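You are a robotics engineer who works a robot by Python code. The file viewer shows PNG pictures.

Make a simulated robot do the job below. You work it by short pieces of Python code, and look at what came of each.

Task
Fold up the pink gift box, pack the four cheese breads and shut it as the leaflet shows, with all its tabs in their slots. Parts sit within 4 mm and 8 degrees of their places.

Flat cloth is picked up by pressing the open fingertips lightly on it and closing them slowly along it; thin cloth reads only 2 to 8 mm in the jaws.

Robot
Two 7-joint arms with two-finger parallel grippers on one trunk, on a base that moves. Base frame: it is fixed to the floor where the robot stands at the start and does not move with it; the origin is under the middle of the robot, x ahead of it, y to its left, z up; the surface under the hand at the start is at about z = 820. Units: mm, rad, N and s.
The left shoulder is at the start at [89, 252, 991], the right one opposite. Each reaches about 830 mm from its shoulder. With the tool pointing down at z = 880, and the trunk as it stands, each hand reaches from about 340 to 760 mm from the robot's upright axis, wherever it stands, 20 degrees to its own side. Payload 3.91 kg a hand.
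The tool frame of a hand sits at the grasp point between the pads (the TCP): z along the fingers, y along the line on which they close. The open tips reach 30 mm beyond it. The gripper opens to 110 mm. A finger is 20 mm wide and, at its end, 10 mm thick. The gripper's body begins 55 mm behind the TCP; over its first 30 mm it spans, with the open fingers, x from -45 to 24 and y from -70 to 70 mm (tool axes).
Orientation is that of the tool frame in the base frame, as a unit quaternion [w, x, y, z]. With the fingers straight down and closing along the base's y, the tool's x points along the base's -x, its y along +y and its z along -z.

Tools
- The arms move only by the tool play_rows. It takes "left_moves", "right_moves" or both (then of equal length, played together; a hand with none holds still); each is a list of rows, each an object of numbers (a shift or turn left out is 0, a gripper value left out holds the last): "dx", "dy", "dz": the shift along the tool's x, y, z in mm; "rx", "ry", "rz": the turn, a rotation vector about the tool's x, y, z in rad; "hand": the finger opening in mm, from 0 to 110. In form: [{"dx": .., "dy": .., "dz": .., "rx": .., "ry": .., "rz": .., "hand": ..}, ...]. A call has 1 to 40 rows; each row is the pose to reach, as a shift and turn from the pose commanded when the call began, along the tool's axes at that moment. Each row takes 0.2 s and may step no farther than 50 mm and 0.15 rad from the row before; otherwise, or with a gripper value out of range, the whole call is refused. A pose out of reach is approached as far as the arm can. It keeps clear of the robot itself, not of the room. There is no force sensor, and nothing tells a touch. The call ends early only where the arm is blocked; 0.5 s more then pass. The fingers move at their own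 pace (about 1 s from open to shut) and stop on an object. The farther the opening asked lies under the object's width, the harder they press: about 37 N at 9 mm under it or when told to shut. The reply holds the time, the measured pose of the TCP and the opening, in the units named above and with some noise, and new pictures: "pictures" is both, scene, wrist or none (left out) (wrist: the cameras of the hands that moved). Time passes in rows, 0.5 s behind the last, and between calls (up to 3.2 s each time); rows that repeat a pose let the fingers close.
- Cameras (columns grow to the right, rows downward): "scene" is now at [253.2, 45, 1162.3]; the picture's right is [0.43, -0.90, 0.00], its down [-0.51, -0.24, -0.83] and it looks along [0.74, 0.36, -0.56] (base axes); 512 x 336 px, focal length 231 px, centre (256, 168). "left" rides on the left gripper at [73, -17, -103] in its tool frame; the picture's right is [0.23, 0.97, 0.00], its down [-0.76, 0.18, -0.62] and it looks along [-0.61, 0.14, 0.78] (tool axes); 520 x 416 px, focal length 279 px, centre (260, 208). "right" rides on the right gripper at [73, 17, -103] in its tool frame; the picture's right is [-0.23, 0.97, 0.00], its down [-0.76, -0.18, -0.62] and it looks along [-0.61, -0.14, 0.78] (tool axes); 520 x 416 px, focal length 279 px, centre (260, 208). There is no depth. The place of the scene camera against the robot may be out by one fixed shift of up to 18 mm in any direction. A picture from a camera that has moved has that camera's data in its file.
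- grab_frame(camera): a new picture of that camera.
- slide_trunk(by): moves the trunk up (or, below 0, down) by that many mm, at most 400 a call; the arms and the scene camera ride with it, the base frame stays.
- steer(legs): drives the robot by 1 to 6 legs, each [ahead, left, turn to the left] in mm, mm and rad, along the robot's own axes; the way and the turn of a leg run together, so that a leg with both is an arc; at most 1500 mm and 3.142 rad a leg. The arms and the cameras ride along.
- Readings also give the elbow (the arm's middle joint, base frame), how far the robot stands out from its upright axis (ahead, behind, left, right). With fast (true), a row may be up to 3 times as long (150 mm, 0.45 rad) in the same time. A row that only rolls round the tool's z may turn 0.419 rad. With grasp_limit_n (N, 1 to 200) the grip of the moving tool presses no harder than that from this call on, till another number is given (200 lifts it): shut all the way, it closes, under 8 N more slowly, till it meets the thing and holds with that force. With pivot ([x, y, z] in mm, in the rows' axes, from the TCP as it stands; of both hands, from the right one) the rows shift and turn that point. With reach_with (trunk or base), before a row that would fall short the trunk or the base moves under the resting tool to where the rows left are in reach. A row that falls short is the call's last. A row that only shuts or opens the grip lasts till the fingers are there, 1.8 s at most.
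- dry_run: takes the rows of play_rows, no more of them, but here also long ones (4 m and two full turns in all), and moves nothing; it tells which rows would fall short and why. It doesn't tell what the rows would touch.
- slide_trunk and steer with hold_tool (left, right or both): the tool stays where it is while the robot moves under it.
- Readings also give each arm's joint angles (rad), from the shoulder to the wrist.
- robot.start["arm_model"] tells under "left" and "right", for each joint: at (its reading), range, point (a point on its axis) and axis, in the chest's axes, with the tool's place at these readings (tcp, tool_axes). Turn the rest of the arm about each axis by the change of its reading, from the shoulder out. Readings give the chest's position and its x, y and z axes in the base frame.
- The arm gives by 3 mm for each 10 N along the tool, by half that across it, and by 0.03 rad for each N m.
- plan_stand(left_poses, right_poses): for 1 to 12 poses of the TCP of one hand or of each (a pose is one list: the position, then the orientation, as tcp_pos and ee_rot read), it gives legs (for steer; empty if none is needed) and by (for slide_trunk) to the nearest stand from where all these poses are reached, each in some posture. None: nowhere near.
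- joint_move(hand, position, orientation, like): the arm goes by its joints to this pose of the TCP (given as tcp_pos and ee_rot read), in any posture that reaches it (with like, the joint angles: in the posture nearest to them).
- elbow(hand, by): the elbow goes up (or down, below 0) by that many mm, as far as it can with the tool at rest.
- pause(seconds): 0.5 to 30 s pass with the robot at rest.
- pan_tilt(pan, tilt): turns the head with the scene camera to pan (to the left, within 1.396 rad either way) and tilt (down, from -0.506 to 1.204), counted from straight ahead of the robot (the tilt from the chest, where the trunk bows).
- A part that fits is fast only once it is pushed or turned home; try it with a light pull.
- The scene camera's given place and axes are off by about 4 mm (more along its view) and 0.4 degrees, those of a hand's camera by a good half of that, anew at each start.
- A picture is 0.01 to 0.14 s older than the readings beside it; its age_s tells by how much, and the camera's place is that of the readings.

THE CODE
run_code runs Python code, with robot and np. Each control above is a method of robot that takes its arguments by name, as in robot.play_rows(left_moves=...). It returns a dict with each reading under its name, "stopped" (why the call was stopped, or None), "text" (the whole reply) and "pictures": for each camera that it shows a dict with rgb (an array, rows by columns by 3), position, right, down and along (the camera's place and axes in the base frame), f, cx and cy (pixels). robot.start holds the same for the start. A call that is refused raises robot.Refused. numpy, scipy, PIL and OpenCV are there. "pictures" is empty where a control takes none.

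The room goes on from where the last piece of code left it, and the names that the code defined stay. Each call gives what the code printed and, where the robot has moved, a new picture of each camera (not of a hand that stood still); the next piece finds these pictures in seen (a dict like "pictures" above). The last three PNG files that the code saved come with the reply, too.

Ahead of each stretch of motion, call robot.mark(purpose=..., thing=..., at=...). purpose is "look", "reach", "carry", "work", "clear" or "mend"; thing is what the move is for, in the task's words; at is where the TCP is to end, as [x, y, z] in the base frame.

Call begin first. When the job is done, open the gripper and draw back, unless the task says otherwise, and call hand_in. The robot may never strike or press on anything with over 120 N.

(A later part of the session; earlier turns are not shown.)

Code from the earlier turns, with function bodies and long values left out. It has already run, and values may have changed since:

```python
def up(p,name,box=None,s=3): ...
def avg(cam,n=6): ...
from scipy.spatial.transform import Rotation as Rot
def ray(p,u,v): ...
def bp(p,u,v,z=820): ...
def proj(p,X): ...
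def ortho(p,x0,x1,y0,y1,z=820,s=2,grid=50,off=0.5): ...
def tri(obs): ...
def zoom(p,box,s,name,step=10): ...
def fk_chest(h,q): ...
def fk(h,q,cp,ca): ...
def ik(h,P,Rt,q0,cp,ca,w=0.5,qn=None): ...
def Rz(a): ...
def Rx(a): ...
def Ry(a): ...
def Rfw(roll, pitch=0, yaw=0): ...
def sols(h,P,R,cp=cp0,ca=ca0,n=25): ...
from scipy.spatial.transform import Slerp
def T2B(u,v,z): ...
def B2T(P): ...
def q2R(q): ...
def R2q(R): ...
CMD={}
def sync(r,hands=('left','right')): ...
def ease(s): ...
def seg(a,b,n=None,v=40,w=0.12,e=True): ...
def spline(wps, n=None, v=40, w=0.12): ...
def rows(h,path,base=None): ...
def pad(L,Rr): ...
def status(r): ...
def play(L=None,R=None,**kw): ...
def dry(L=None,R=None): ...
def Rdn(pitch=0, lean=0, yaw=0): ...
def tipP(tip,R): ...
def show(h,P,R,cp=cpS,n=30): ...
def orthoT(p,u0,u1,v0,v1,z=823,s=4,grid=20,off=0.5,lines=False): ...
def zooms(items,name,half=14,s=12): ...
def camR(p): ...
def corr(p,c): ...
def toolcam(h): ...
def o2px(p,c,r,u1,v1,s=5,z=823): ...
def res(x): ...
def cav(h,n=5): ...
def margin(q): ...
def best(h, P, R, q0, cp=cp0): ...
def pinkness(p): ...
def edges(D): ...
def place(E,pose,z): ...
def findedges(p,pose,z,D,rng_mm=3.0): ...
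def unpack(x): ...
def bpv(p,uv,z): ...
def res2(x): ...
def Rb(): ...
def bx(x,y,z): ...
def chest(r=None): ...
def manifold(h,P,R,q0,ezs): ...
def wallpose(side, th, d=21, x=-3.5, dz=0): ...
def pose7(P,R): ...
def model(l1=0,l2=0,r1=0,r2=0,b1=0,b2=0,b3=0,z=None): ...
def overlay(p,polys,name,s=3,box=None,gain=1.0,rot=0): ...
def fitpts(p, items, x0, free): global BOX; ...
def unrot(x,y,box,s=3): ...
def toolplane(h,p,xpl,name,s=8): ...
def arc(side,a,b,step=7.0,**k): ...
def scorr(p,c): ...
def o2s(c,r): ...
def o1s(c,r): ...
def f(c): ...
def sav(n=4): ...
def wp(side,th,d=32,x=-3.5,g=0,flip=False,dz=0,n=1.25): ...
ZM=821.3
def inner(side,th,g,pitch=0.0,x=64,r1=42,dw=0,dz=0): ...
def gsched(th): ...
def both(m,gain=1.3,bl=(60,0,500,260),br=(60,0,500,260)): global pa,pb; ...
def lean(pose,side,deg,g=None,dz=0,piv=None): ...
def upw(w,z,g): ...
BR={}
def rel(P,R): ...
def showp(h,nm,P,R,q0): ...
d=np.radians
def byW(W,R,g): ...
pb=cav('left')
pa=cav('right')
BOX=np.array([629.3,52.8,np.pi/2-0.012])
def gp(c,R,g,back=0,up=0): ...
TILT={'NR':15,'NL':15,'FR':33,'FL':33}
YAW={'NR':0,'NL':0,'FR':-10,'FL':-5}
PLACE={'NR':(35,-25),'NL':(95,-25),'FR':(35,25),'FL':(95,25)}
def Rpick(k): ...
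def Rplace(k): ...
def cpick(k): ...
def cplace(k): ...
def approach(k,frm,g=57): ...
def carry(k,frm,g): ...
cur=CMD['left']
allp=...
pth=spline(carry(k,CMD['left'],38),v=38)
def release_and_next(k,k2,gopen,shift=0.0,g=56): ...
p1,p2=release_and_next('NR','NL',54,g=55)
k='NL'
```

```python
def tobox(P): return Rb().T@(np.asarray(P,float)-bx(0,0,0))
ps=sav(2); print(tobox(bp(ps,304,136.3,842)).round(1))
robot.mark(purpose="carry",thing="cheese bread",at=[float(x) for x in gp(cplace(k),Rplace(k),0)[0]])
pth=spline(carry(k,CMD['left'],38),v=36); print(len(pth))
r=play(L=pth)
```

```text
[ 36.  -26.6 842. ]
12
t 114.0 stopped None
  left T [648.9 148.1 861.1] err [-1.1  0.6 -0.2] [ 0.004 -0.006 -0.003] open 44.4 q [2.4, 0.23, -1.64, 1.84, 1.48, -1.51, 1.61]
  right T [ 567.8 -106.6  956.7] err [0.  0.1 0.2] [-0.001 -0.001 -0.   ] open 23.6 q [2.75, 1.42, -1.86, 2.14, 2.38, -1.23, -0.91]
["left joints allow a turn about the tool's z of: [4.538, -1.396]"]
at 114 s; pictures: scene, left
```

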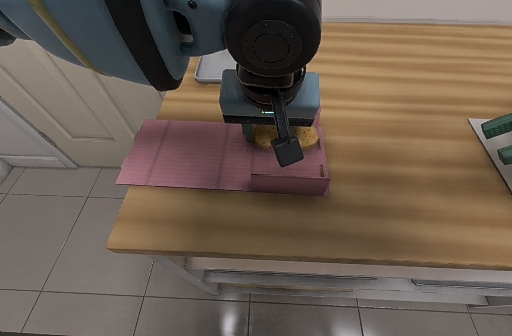

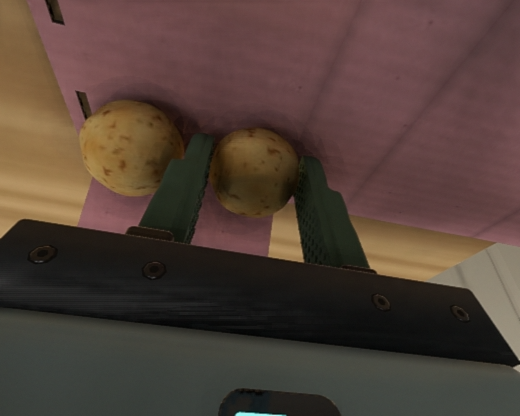

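```python
robot.mark(purpose="clear",thing="cheese bread",at=[float(x) for x in gp(cplace(k),Rplace(k),0,up=60)[0]])
p1,p2=release_and_next('NL','FR',49.5,g=58)
r=play(L=p1)
k='FR'; robot.mark(purpose="reach",thing="cheese bread",at=[float(x) for x in p2[-1][0]])
r=play(L=p2+[gp(cpick(k),Rpick(k),38)])
```

```text
t 114.6 stopped None
  left T [649.3 148.1 861.1] err [-0.7  0.5 -0.2] [ 0.004 -0.006 -0.003] open 49.4 q [2.4, 0.23, -1.64, 1.84, 1.48, -1.51, 1.6]
  right T [ 567.8 -106.7  956.7] err [0.  0.  0.2] [ 0.002 -0.001 -0.002] open 23.6 q [2.75, 1.42, -1.86, 2.14, 2.38, -1.23, -0.91]
["left joints allow a turn about the tool's z of: [4.538, -1.396]"]
t 118.7 stopped None
  left T [934.8 174.4 859.3] err [-0.2  0.1  0.2] [ 0.     0.004 -0.   ] open 44.7 q [2.23, -0.02, -1.61, 0.71, 1.3, -1.1, 0.63]
  right T [ 567.8 -106.7  956.6] err [0.  0.  0.1] [ 0.002 -0.001 -0.002] open 23.6 q [2.73, 1.42, -1.87, 2.14, 2.37, -1.21, -0.92]
["left joints allow a turn about the tool's z of: [3.665, -2.443]"]
at 119 s; pictures: scene, left
```

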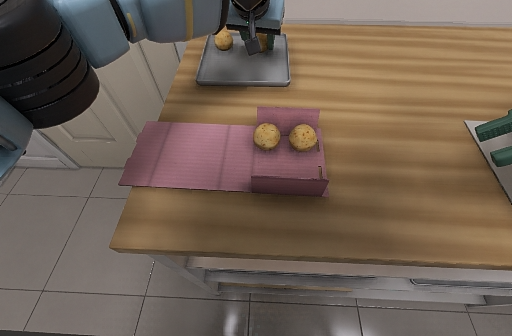

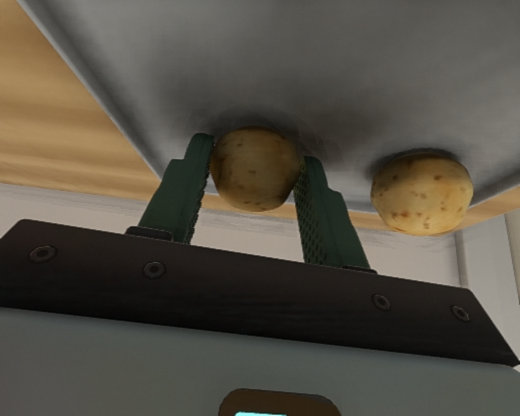

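```python
robot.mark(purpose="carry",thing="cheese bread",at=[float(x) for x in gp(cplace(k),Rplace(k),0)[0]])
def carry(k,frm,g):
    R,R2=Rpick(k),Rplace(k); a,b=cpick(k),cplace(k); m=a+(b-a)*0.55
    return [frm,gp(a+(b-a)*0.03,R,g,up=38),gp(m,R2,g,up=82),gp(b+(a-b)*0.015,R2,g,up=58),gp(b,R2,g,up=14),gp(b,R2,g)]
pth=spline(carry(k,CMD['left'],38),v=36); print(len(pth))
r=play(L=pth)
```

```text
16
t 122.4 stopped None
  left T [593.4  90.1 859.2] err [0.1 1.8 0.6] [-0.    -0.002 -0.002] open 44.7 q [2.46, 0.0, -1.71, 2.0, 1.22, -1.57, 2.01]
  right T [ 569.8 -106.8  958.4] err [ 2.  -0.2  1.9] [ 0.003 -0.001  0.001] open 23.6 q [2.73, 1.42, -1.85, 2.14, 2.37, -1.22, -0.91]
["left joints allow a turn about the tool's z of: [5.061, -1.222]"]
at 122 s; pictures: scene, left
```

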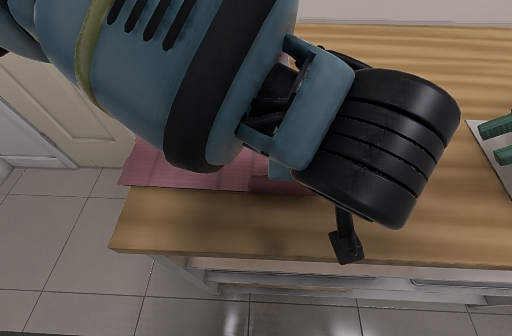

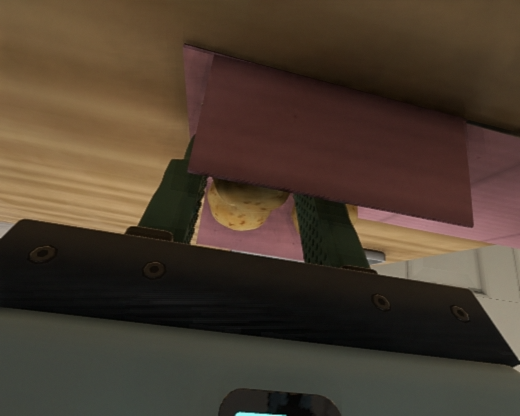

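```python
robot.mark(purpose="clear",thing="cheese bread",at=[float(x) for x in gp(cplace(k),Rplace(k),0,up=60)[0]])
def release_and_next(k,k2,gopen,g=56):
    b=cplace(k); R=Rplace(k); a=cpick(k2); R2=Rpick(k2)
    rel=gp(b,R,gopen)
    w=[rel,gp(b,R,gopen,back=10,up=36),gp(b+(a-b)*0.25,R,g,up=78),gp(a,R2,g,back=42,up=4),gp(a,R2,g)]
    return [rel],spline(w,v=38)
p1,p2=release_and_next('FR','FL',52,g=57)
r=play(L=p1)
k='FL'; robot.mark(purpose="reach",thing="cheese bread",at=[float(x) for x in p2[-1][0]])
r=play(L=p2+[gp(cpick(k),Rpick(k),38)])
```

```text
t 122.9 stopped None
  left T [593.6  88.8 859.3] err [0.3 0.6 0.7] [-0.    -0.002 -0.002] open 51.3 q [2.46, 0.0, -1.71, 2.0, 1.22, -1.57, 2.01]
  right T [ 568.1 -106.2  955.7] err [ 0.3  0.5 -0.8] [ 0.002 -0.001 -0.002] open 23.6 q [2.73, 1.42, -1.85, 2.14, 2.37, -1.22, -0.91]
["left joints allow a turn about the tool's z of: [5.061, -1.222]"]
t 127.8 stopped None
  left T [937.7 256.1 857.2] err [-0.8 -0.1 -1.9] [ 0.004 -0.001  0.001] open 44.4 q [2.27, 0.2, -1.66, 0.93, 1.3, -1.1, 0.74]
  right T [ 568.  -106.3  955.7] err [ 0.3  0.4 -0.8] [ 0.002 -0.001 -0.002] open 23.6 q [2.75, 1.42, -1.86, 2.14, 2.38, -1.23, -0.91]
["left joints allow a turn about the tool's z of: [3.665, -2.269]"]
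at 128 s; pictures: scene, left
```

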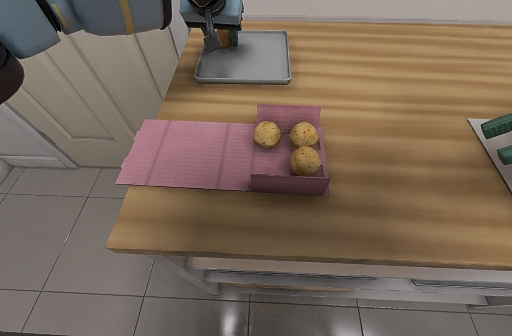

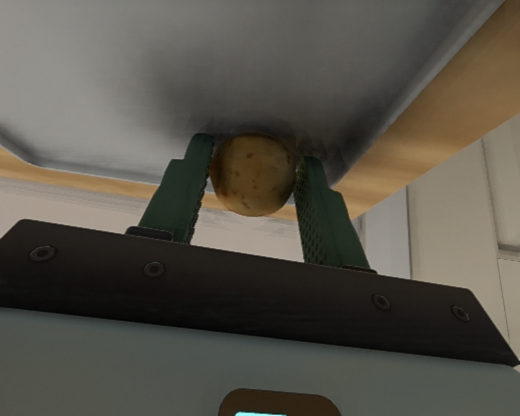

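```python
ps=sav(2); print([tobox(bp(ps,*uv,842)).round(1) for uv in((304,135.3),(267,134.5),(305.3,161))])
robot.mark(purpose="carry",thing="cheese bread",at=[float(x) for x in gp(cplace(k),Rplace(k),0)[0]])
pth=spline(carry(k,CMD['left'],38),v=36); print(len(pth))
r=play(L=pth)
```

```text
[array([ 36.5, -26.8, 842. ]), array([ 96.1, -25.3, 842. ]), array([ 37.6,  24.1, 842. ])]
17
t 131.7 stopped None
  left T [593.2 149.  859.8] err [-0.8  0.8  1.2] [-0.001  0.002  0.002] open 44.4 q [2.44, 0.18, -1.7, 2.17, 1.2, -1.59, 2.0]
  right T [ 568.1 -106.2  955.8] err [ 0.3  0.5 -0.7] [ 0.002 -0.001 -0.002] open 23.6 q [2.77, 1.42, -1.89, 2.14, 2.38, -1.22, -0.91]
["left joints allow a turn about the tool's z of: [5.061, -1.222]"]
at 132 s; pictures: scene, left
```

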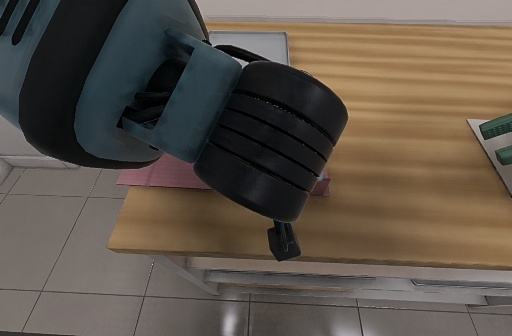

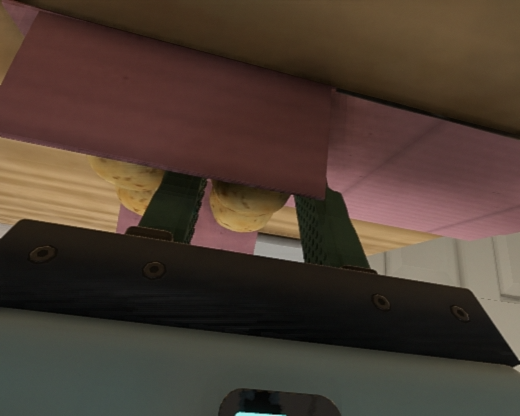

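```python
def Rlam(lam): return Rdn(0,-d(lam),BOX[2]-np.pi/2)
def Bc(cx,cz,lam,g,y=0):
    # pose of the left hand from the centre of its front finger's rounded back corner
    R=Rlam(lam); C=bx(cx,y,ZM+cz); return [C+(6+g/2)*R[:,1]-26*R[:,2],R,g]
def Bpol(r_,phi,lam,g): return Bc(117+r_*np.cos(d(phi)),r_*np.sin(d(phi)),lam,g)
def Blid(psi,r2,lam,g,dz=0):
    # lid leaning psi degrees past upright about its crease, back wall upright
    e=np.array([-np.sin(d(psi)),np.cos(d(psi))]); n=np.array([np.cos(d(psi)),np.sin(d(psi))])
    zt=np.array([-np.sin(d(lam)),-np.cos(d(lam))]); yt=np.array([np.cos(d(lam)),-np.sin(d(lam))])
    sup=max(4,-(4*zt+6*yt)@n)
    C=np.array([117,48.8])+r2*e+(1.25+sup)*n
    return Bc(C[0],C[1]+dz,lam,g)
def RA(el=45): return Rdn(d(90-el),0,BOX[2])
def At(x,y,z,g,el=45): R=RA(el); return [tipP(bx(x,y,ZM+z),R),R,g]
b=cplace('FL'); R=Rplace('FL'); rel=gp(b,R,49.5)
Rm=Slerp([0,1],Rot.from_matrix([R,Rlam(55)]))(0.55).as_matrix()
toHook=spline([rel,gp(b,R,49.5,back=10,up=36),[bx(250,8,925),Rm,30],Bc(338,18,55,10),Bc(331,-19,55,10)],v=38,w=0.13)
toHold=spline([CMD['right'],At(-12,64.6,77,24),At(28,64.6,37,24)],v=30)
lift=[Bc(312,-18,55,10)]+[Bpol(*a) for a in((189,5,55,10),(180,25,55,10),(165,50,55,10),(150,80,50,30),(146,100,45,50))]+[Blid(40,93,38,70),Blid(65,92,24,105),Blid(88,91,20,105)]
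print(len(toHook),len(toHold))
_=dry(L=toHook+lift,R=toHold)
_=dry(R=toHold+[At(-50,64.6,110,30),At(-70,0,100,36),At(-28,0,62,36),At(-20,0,30,36),At(2,0,15,36)])
```

```text
14 9
every row is in reach
every row is in reach
at 132 s; pictures: scene
```

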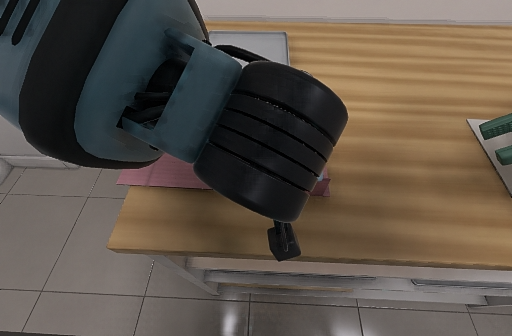

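```python
print([ (tobox(P+30*R[:,2]+(g/2+8)*R[:,1])-[0,0,ZM]).round(0).tolist() for P,R,g in toHook])
robot.mark(purpose="clear",thing="cheese bread",at=[float(x) for x in gp(b,R,0,up=60)[0]])
r=play(L=[rel])
robot.mark(purpose="reach",thing="lid of the box",at=[float(x) for x in toHook[-1][0]])
r=play(L=toHook,R=[CMD['right']]*5+toHold)
def mdl(b1=0,b2=0,b3=0): return model(l1=90,l2=158.3,r1=90,r2=158.3,z=821.3,b1=b1,b2=b2,b3=b3)
def views(M,gain=1.25):
    global pa,pb,ps
    pa=cav('right'); overlay(pa,M,'a.png',rot=2,s=3,box=(0,0,520,260),gain=gain)
    pb=cav('left'); overlay(pb,M,'b.png',rot=2,s=3,box=(0,0,520,260),gain=gain)
    ps=sav(); overlay(ps,M,'c.png',s=4,box=(30,0,420,230),gain=1.1)
views(mdl())
print(r['right_elbow'],B2T(r['right_elbow']),B2T(r['left_elbow']))
```

```text
[[128.0, 23.0, 34.0], [128.0, 25.0, 55.0], [130.0, 25.0, 59.0], [146.0, 21.0, 62.0], [173.0, 15.0, 65.0], [207.0, 7.0, 66.0], [240.0, 1.0, 67.0], [267.0, -2.0, 66.0], [297.0, -3.0, 55.0], [324.0, -3.0, 37.0], [343.0, -2.0, 17.0], [349.0, -0.0, -2.0], [347.0, -0.0, -22.0], [341.0, -0.0, -41.0]]
t 132.2 stopped None
  left T [593.2 148.9 859.7] err [-0.8  0.7  1.1] [-0.001  0.002  0.002] open 49.2 q [2.44, 0.18, -1.7, 2.17, 1.2, -1.59, 2.0]
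  right T [ 568.  -106.3  955.7] err [ 0.3  0.4 -0.8] [ 0.003  0.    -0.001] open 23.6 q [2.77, 1.42, -1.89, 2.14, 2.38, -1.22, -0.91]
["left joints allow a turn about the tool's z of: [5.061, -1.222]"]
t 136.1 stopped None
  left T [634.  413.  808.7] err [0.4 1.6 0.5] [ 0.     0.    -0.002] open 10.2 q [1.8, 1.28, -1.37, 1.9, 2.34, -1.01, 0.26]
  right T [564.   58.6 881. ] err [-0.8 -1.8  1.5] [-0.001 -0.003 -0.004] open 23.6 q [2.48, 1.01, -1.85, 2.33, 1.95, -0.7, -0.42]
["left joints allow a turn about the tool's z of: [3.316, -2.793]", "right joints allow a turn about the tool's z of: [3.84, -2.618]"]
[506.4, -272.6, 1050.7] [ 448.24288094 -360.31935791 1050.7       ] [374.26435381 721.57863983 960.2       ]
at 136 s; pictures: scene, right, left, a.png, b.png, c.png
```

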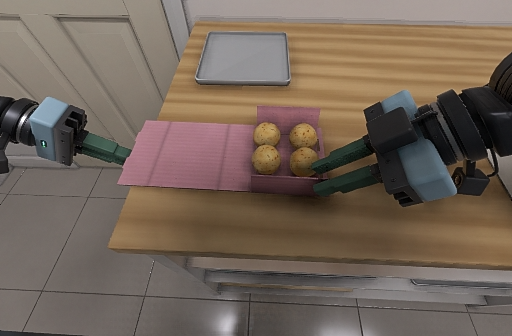

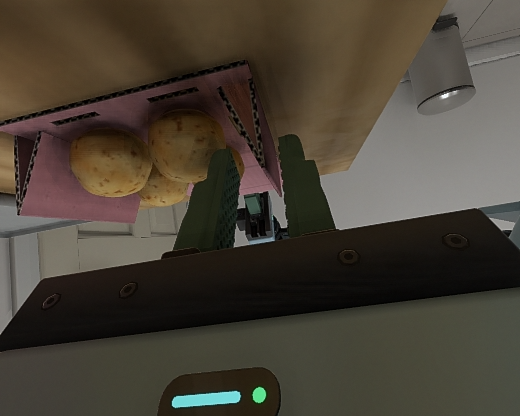

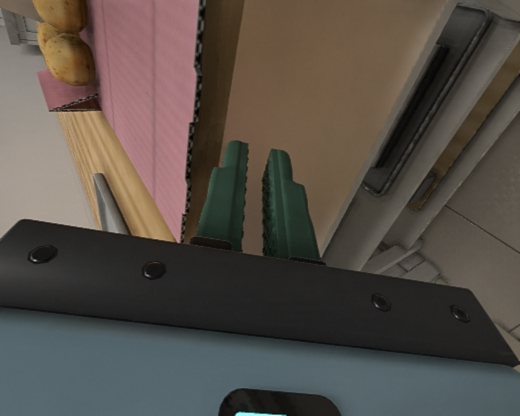

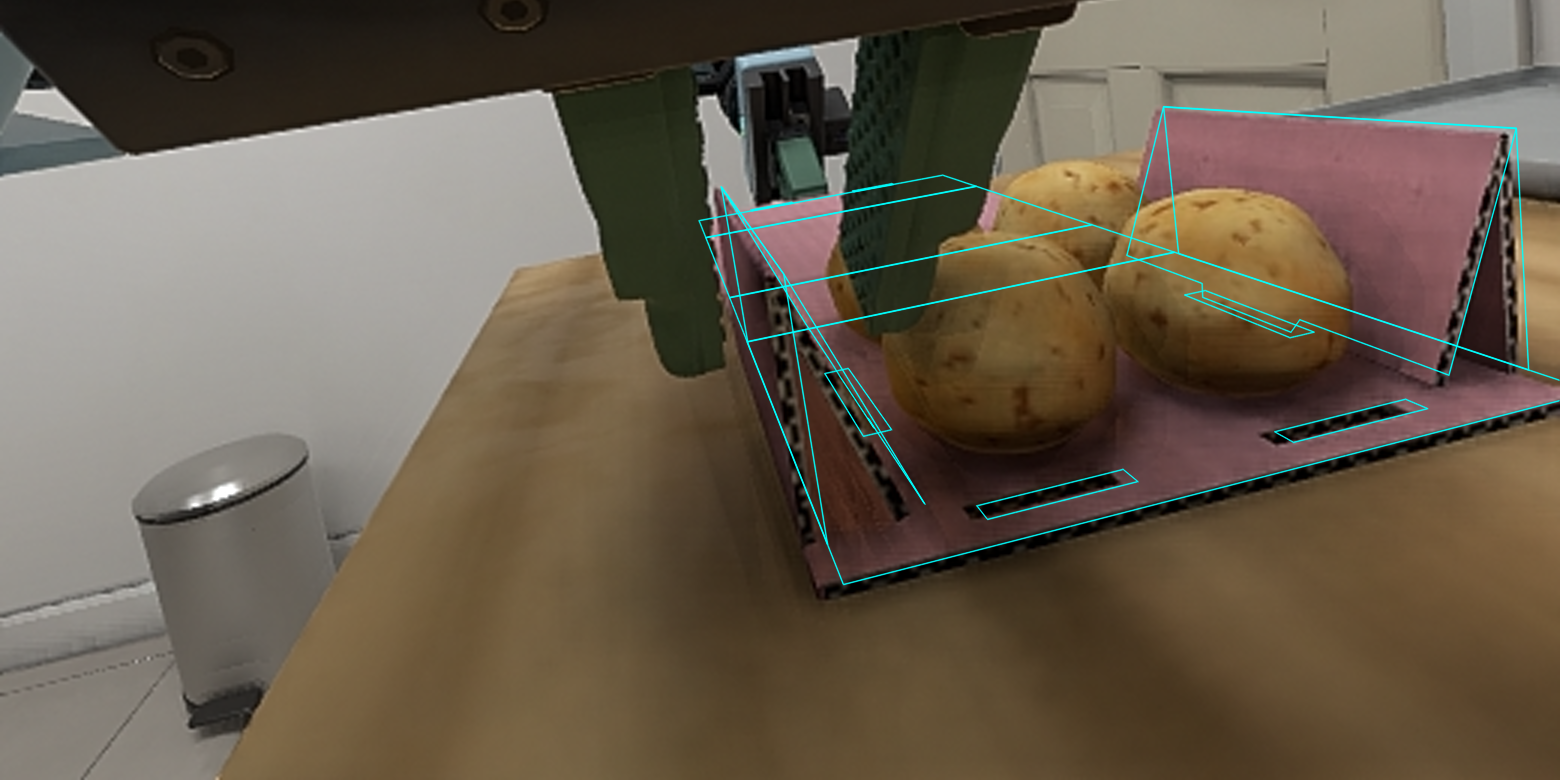

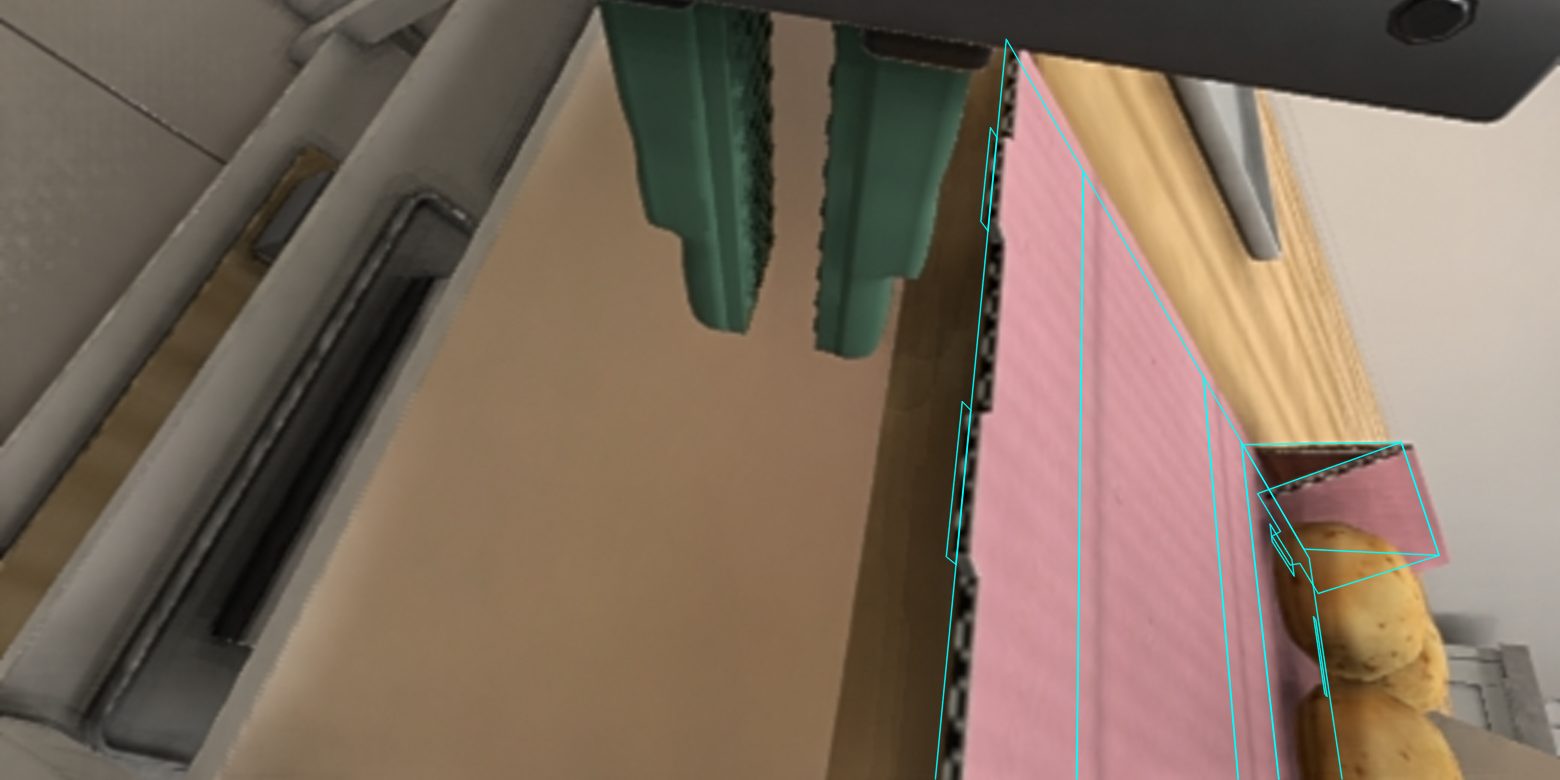

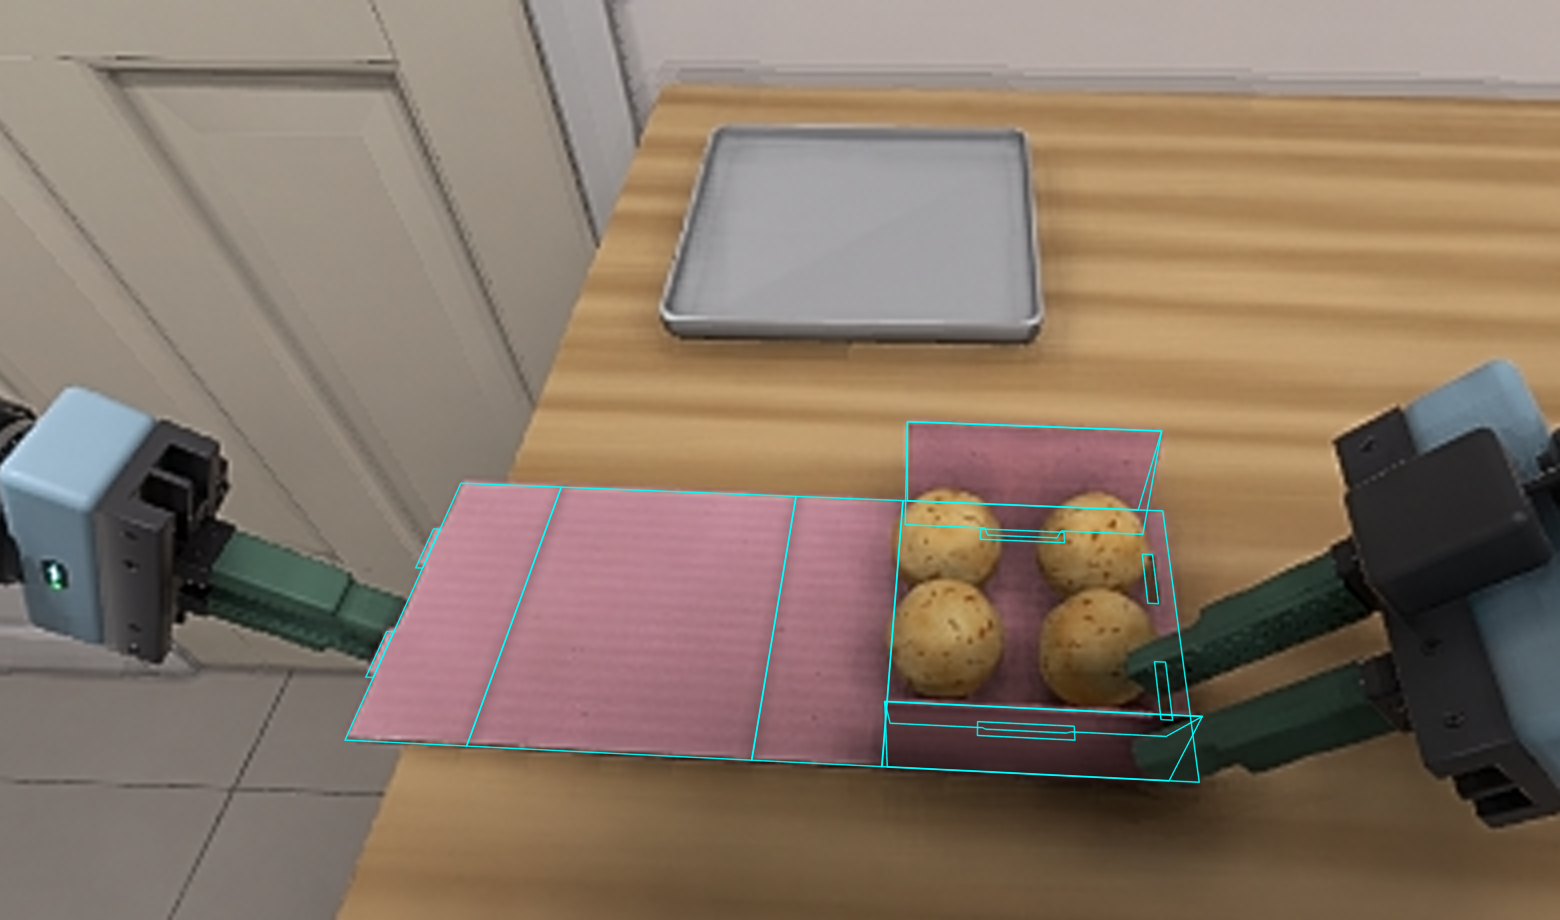

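```python
BOX=np.array([627.7,52.2,np.pi/2-0.012])
r=play(L=[Bc(322,-19,55,10),Bc(312,-18,55,10)],R=[At(28,64.4,36,16),At(28,64.4,36,0)],grasp_limit_n=12)
robot.mark(purpose="work",thing="back wall and lid of the box",at=[float(x) for x in Bpol(146,100,45,50)[0]])
rr=lambda ph: np.interp(ph,[-5,5,15,25,35,50,65,80,100,115],[195,189,185,181,175,166,157,150,146,140])
pth=[Bpol(rr(ph),ph,55,10) for ph in(-1,5,12,20,29,38,47,55,60)]
r=play(L=pth)
views(mdl(45,22,5))
```

```text
t 137.0 stopped None
  left T [633.4 392.8 809.2] err [ 1.6  1.  -0. ] [-0.002  0.    -0.002] open 10.2 q [1.81, 1.25, -1.37, 1.93, 2.3, -0.97, 0.32]
  right T [563.5  59.  879.1] err [ 0.1 -0.8  0.6] [ 0.001 -0.003 -0.001] open 12.3 q [2.48, 1.01, -1.85, 2.33, 1.95, -0.7, -0.42]
["left joints allow a turn about the tool's z of: [3.491, -2.793]", "right joints allow a turn about the tool's z of: [3.84, -2.618]"]
t 139.3 stopped None
  left T [628.9 277.9 966.3] err [-1.5  1.1  0.5] [-0.002  0.    -0.002] open 10.1 q [2.2, 1.02, -1.33, 2.05, 2.22, -0.97, 0.92]
  right T [563.2  58.6 879.3] err [-0.2 -1.1  0.8] [-0.001 -0.007 -0.003] open 7.9 q [2.53, 1.01, -1.88, 2.34, 1.97, -0.68, -0.42]
["left joints allow a turn about the tool's z of: [4.189, -2.618]"]
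at 139 s; pictures: scene, right, left, a.png, b.png, c.png
```

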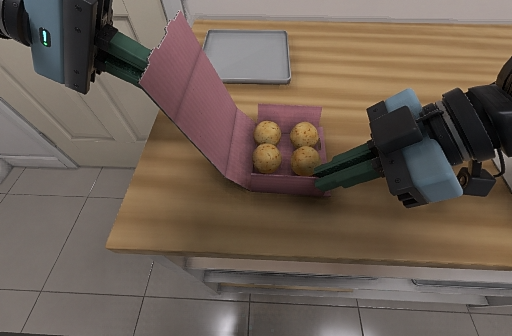

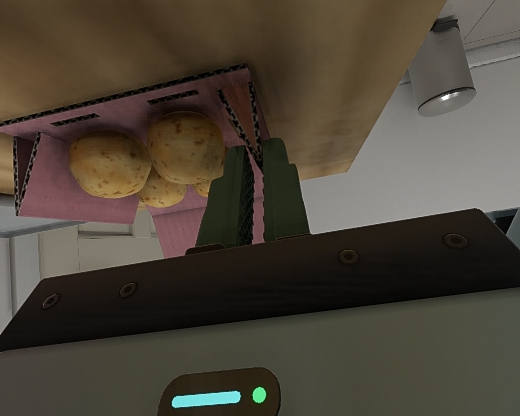

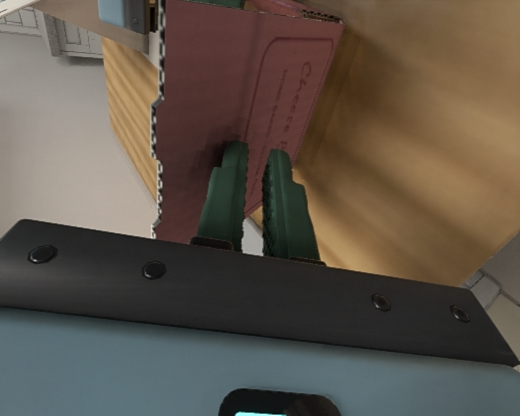

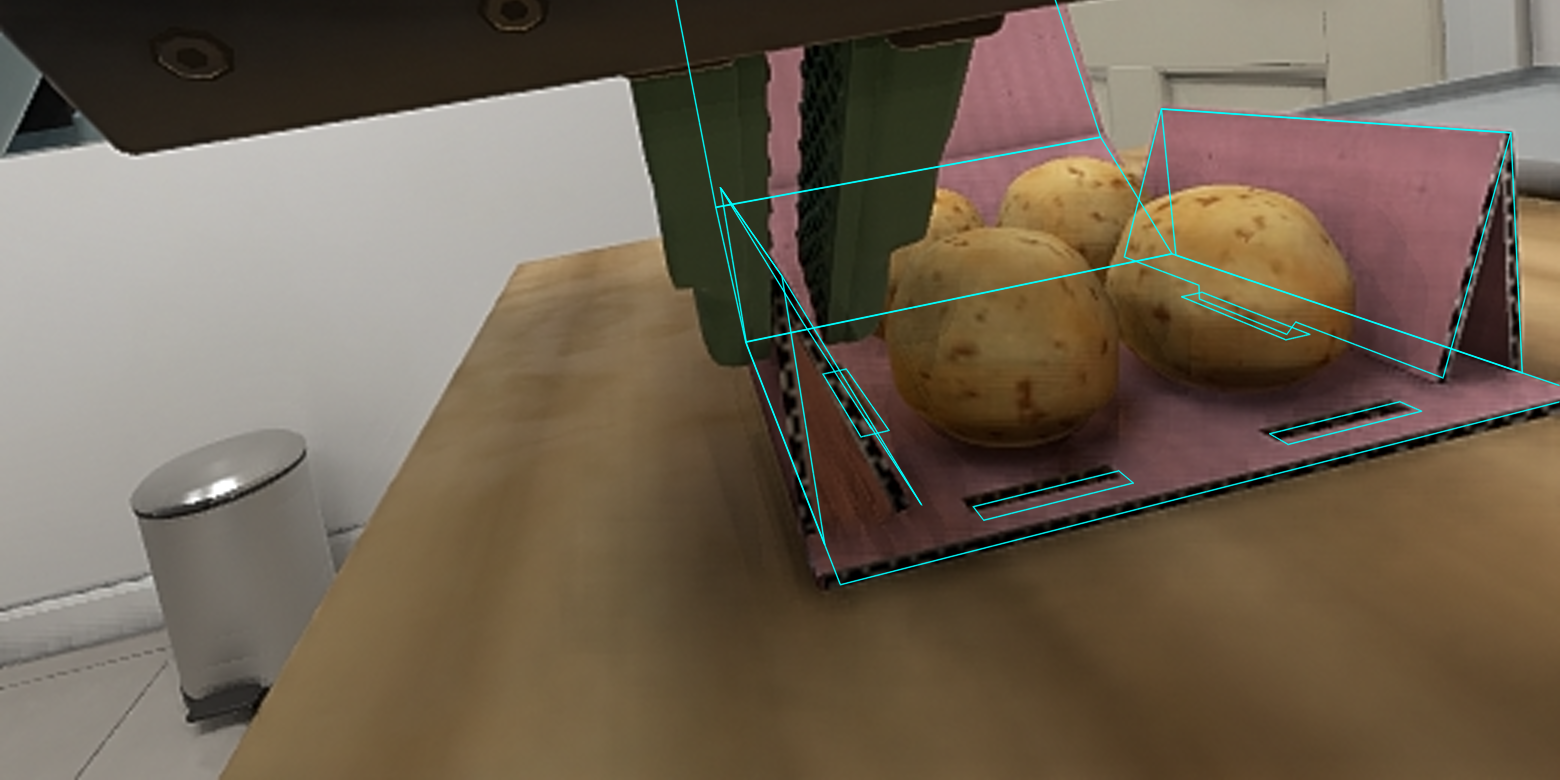

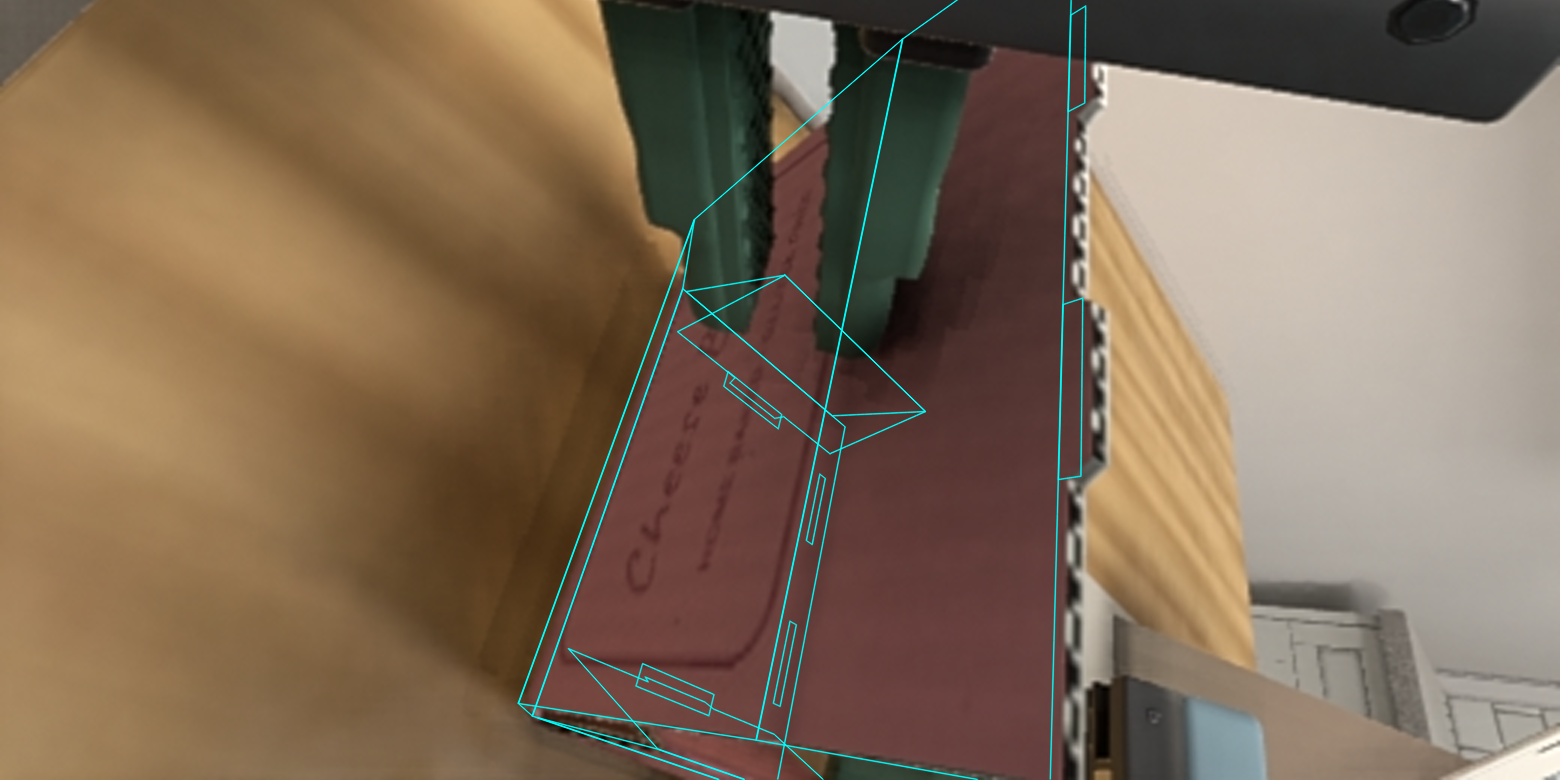

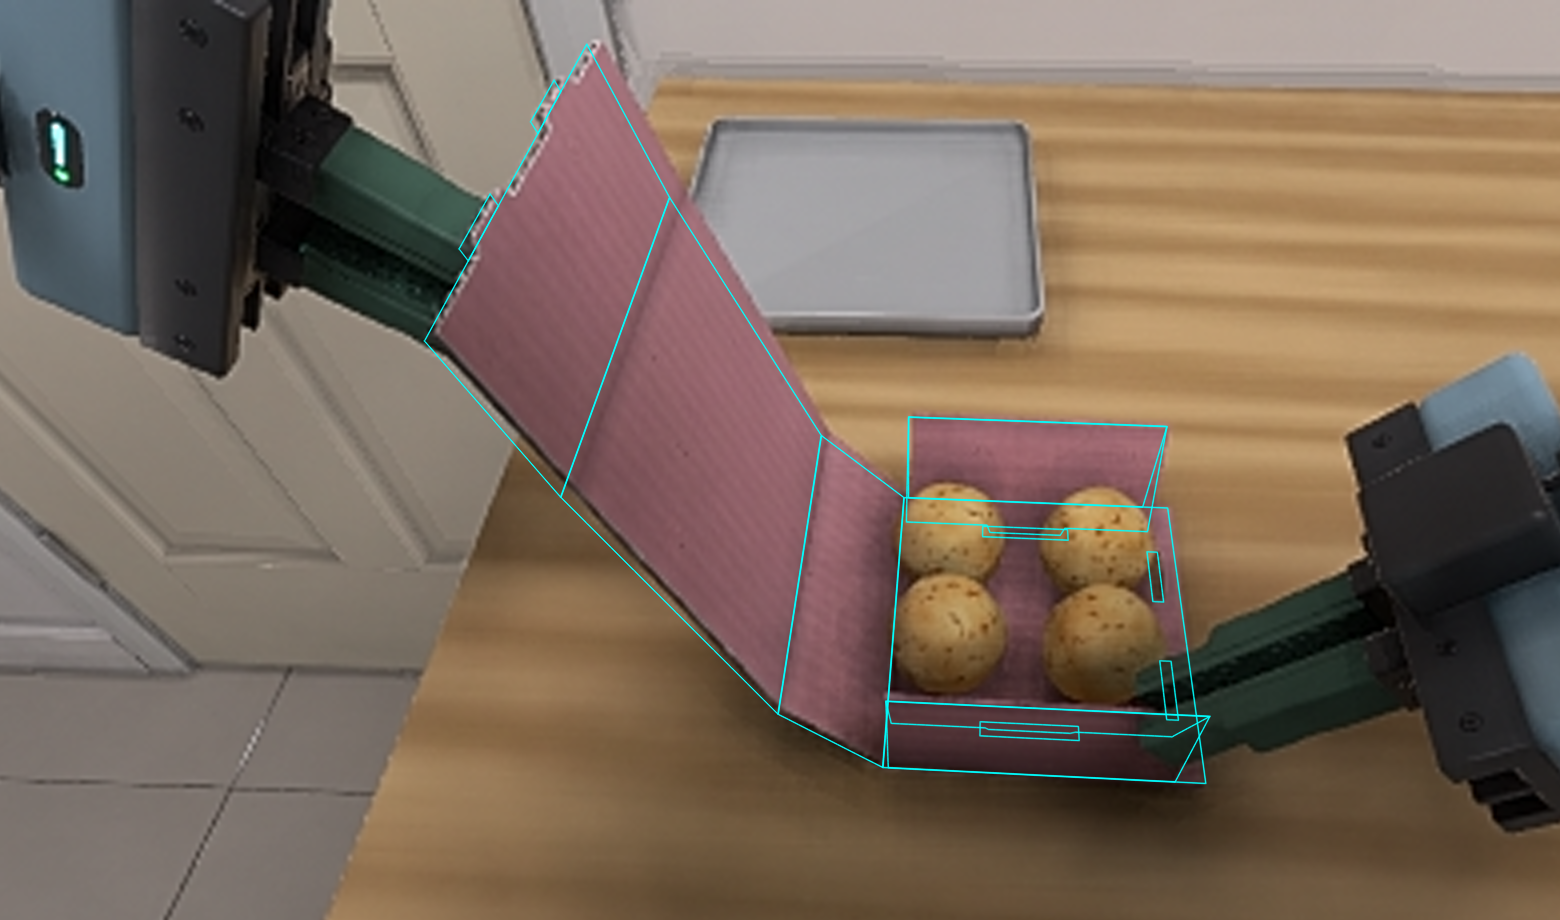

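```python
pth=[Bpol(155,68,54,14),Bpol(151,77,52,22),Bpol(148,86,50,31),Bpol(145.5,95,47,41),Blid(22,97,44,52),Blid(30,95,41,62),Blid(37,93,39,70),Blid(40,92,38,74)]
r=play(L=pth)
views(mdl(90,40,3))
```

```text
t 141.3 stopped None
  left T [629.4 163.8 937.2] err [ 0.4 -0.1 -0.8] [-0.003  0.003 -0.003] open 74.0 q [2.36, 0.61, -1.52, 1.96, 1.92, -1.0, 1.3]
  right T [563.1  59.  879.4] err [-0.3 -0.8  0.9] [-0.001 -0.007 -0.003] open 7.8 q [2.46, 1.01, -1.86, 2.33, 1.93, -0.69, -0.42]
["left joints allow a turn about the tool's z of: [4.363, -2.094]"]
at 141 s; pictures: scene, left, a.png, b.png, c.png
```

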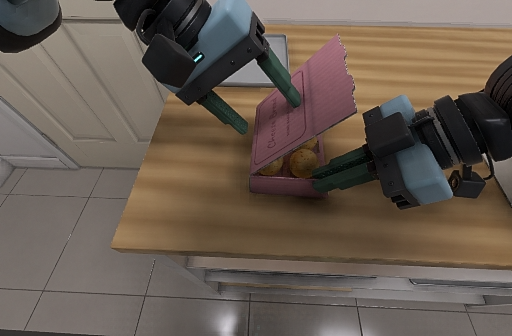

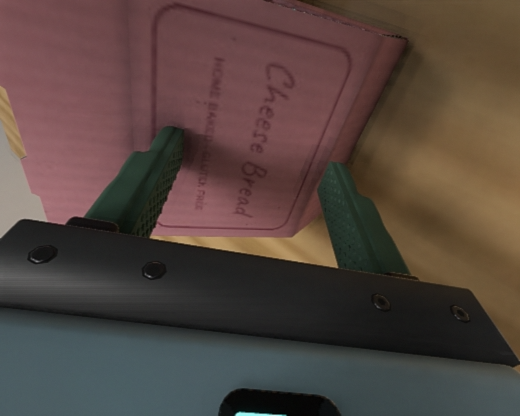

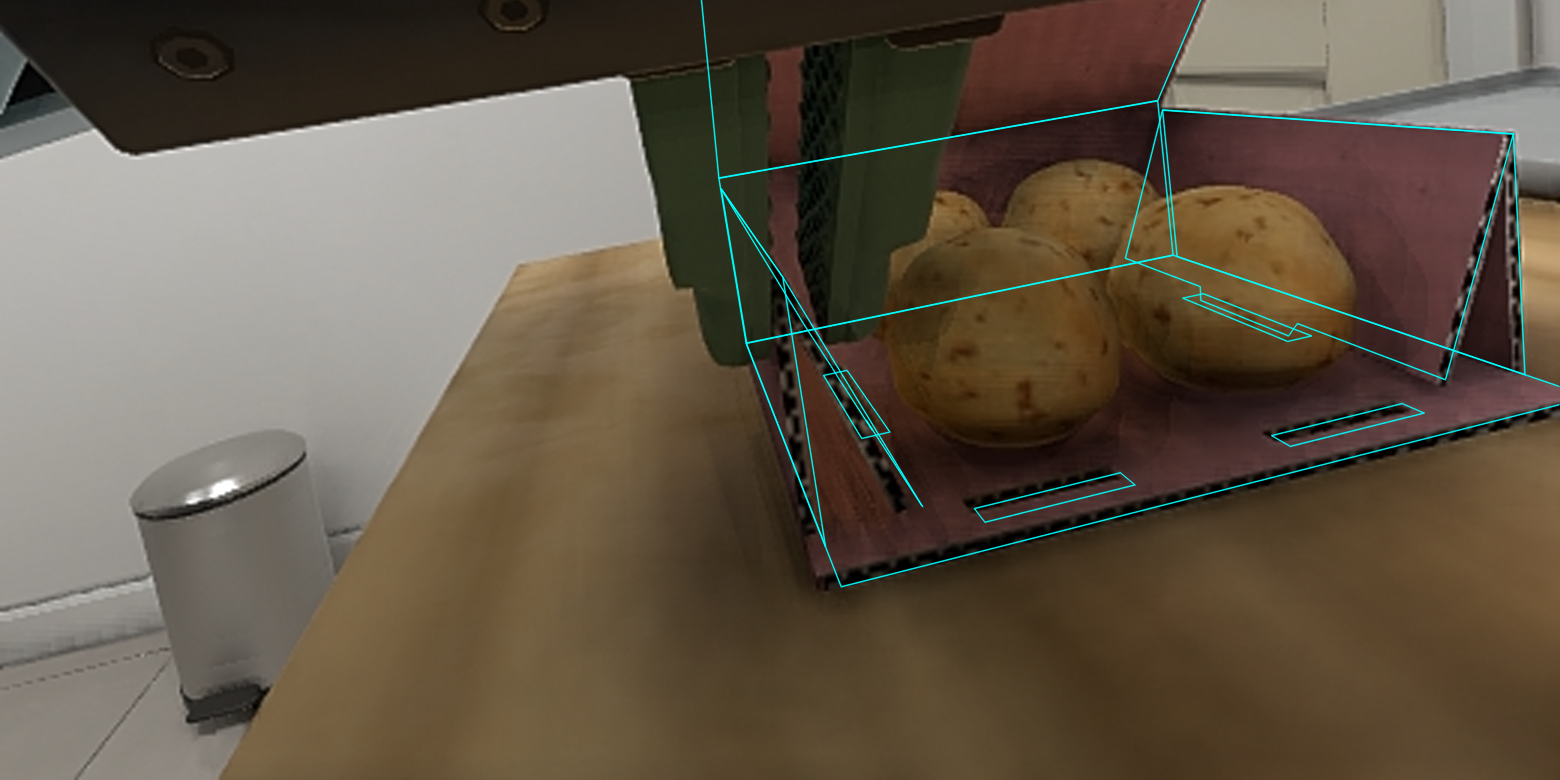

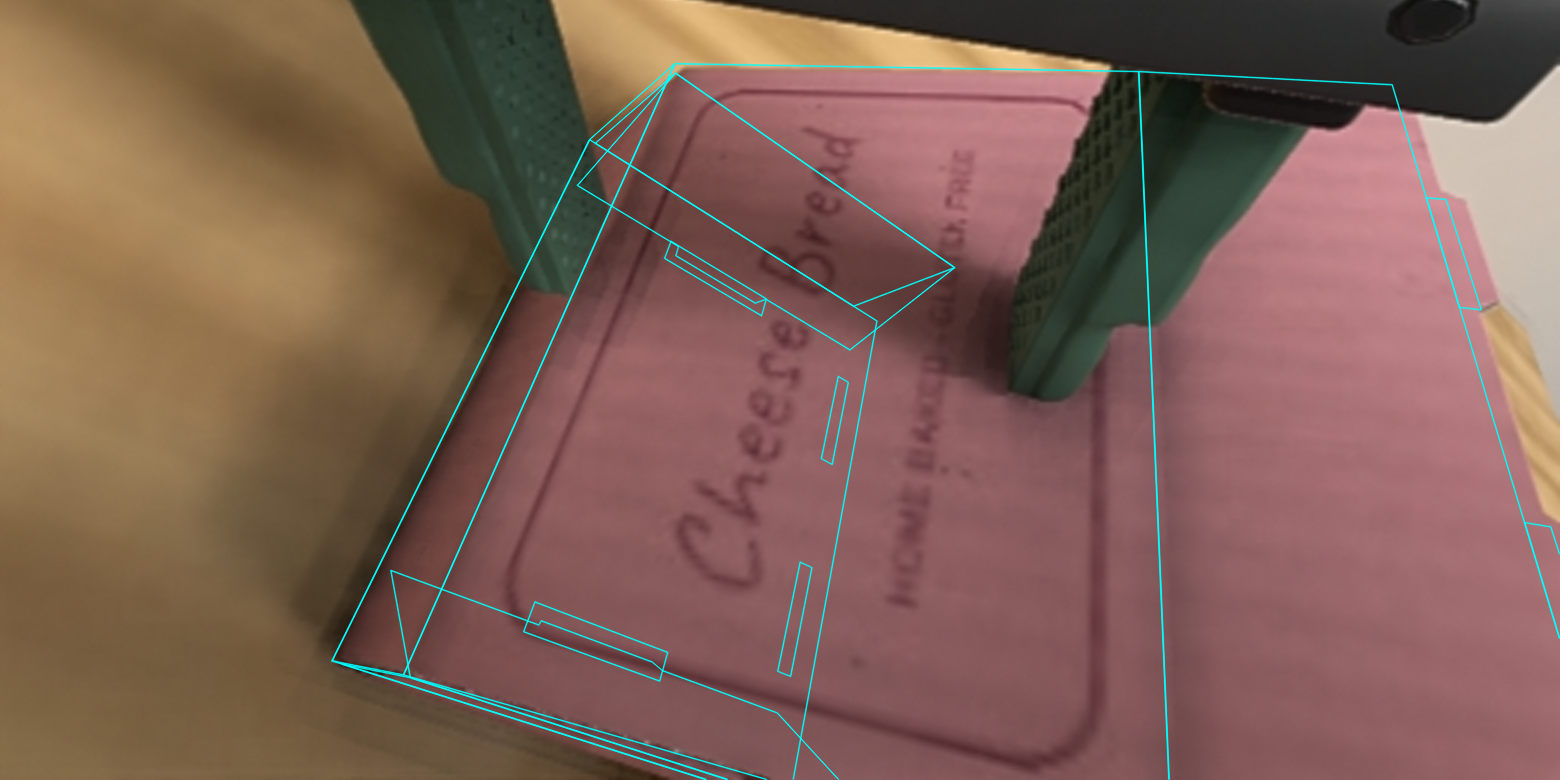

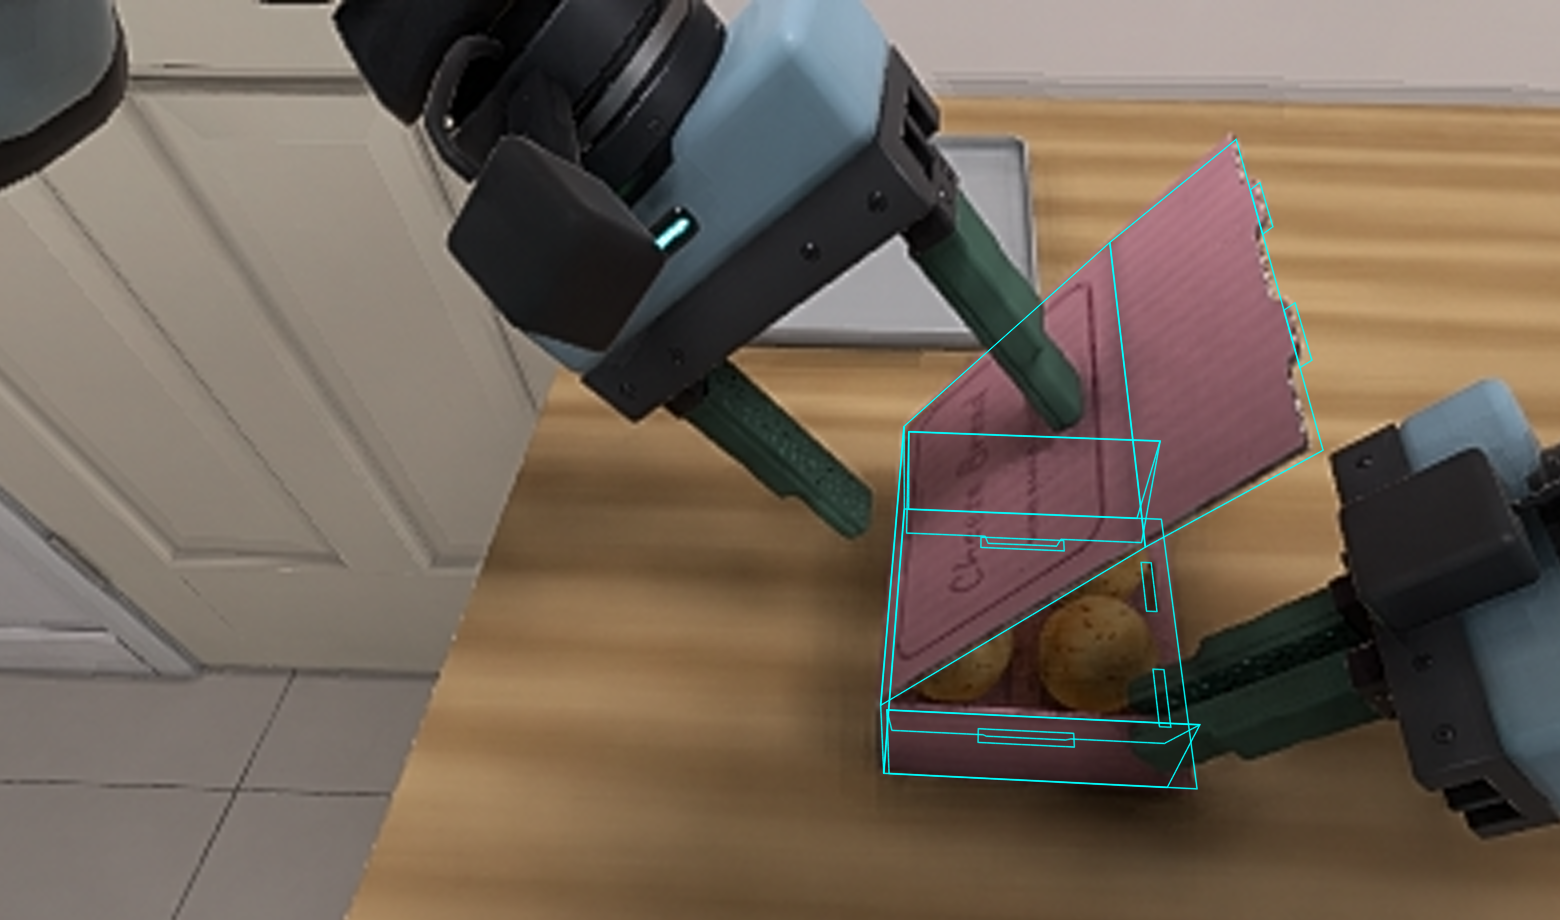

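```python
BOX=np.array([627.4,52.3,np.pi/2-0.018])
a0=[CMD['right'][0],CMD['right'][1],22]
Ra=[a0]+spline([a0,At(-6,64,68,24),At(-66,0,90,36)],v=32)
nA=len(Ra); print(nA)
robot.mark(purpose="work",thing="lid of the box",at=[float(x) for x in Blid(87.4,91,20,105)[0]])
Lp=[CMD['left']]*(nA-2)+[Blid(44,92,36,82),Blid(52,92,31,94),Blid(61,91.5,26,103),Blid(70,91,22,105),Blid(78,91,20,105),Blid(84,91,20,105),Blid(87.3,91,20,105)]
r=play(L=Lp,R=Ra)
views(mdl(90,87.3,2))
```

```text
7
t 144.7 stopped None
  left T [629.2 143.9 886.8] err [0.1 1.3 1.1] [-0.004  0.002 -0.005] open 104.9 q [2.43, 0.39, -1.67, 1.86, 1.84, -1.16, 1.41]
  right T [626.5 -37.4 933.7] err [ 0.6 -2.5  1.2] [ 0.002 -0.003  0.001] open 35.7 q [2.47, 1.17, -1.71, 2.05, 2.26, -1.03, -0.82]
["left joints allow a turn about the tool's z of: [4.363, -1.92]", "right joints allow a turn about the tool's z of: [4.014, -2.269]"]
at 145 s; pictures: scene, right, left, a.png, b.png, c.png
```

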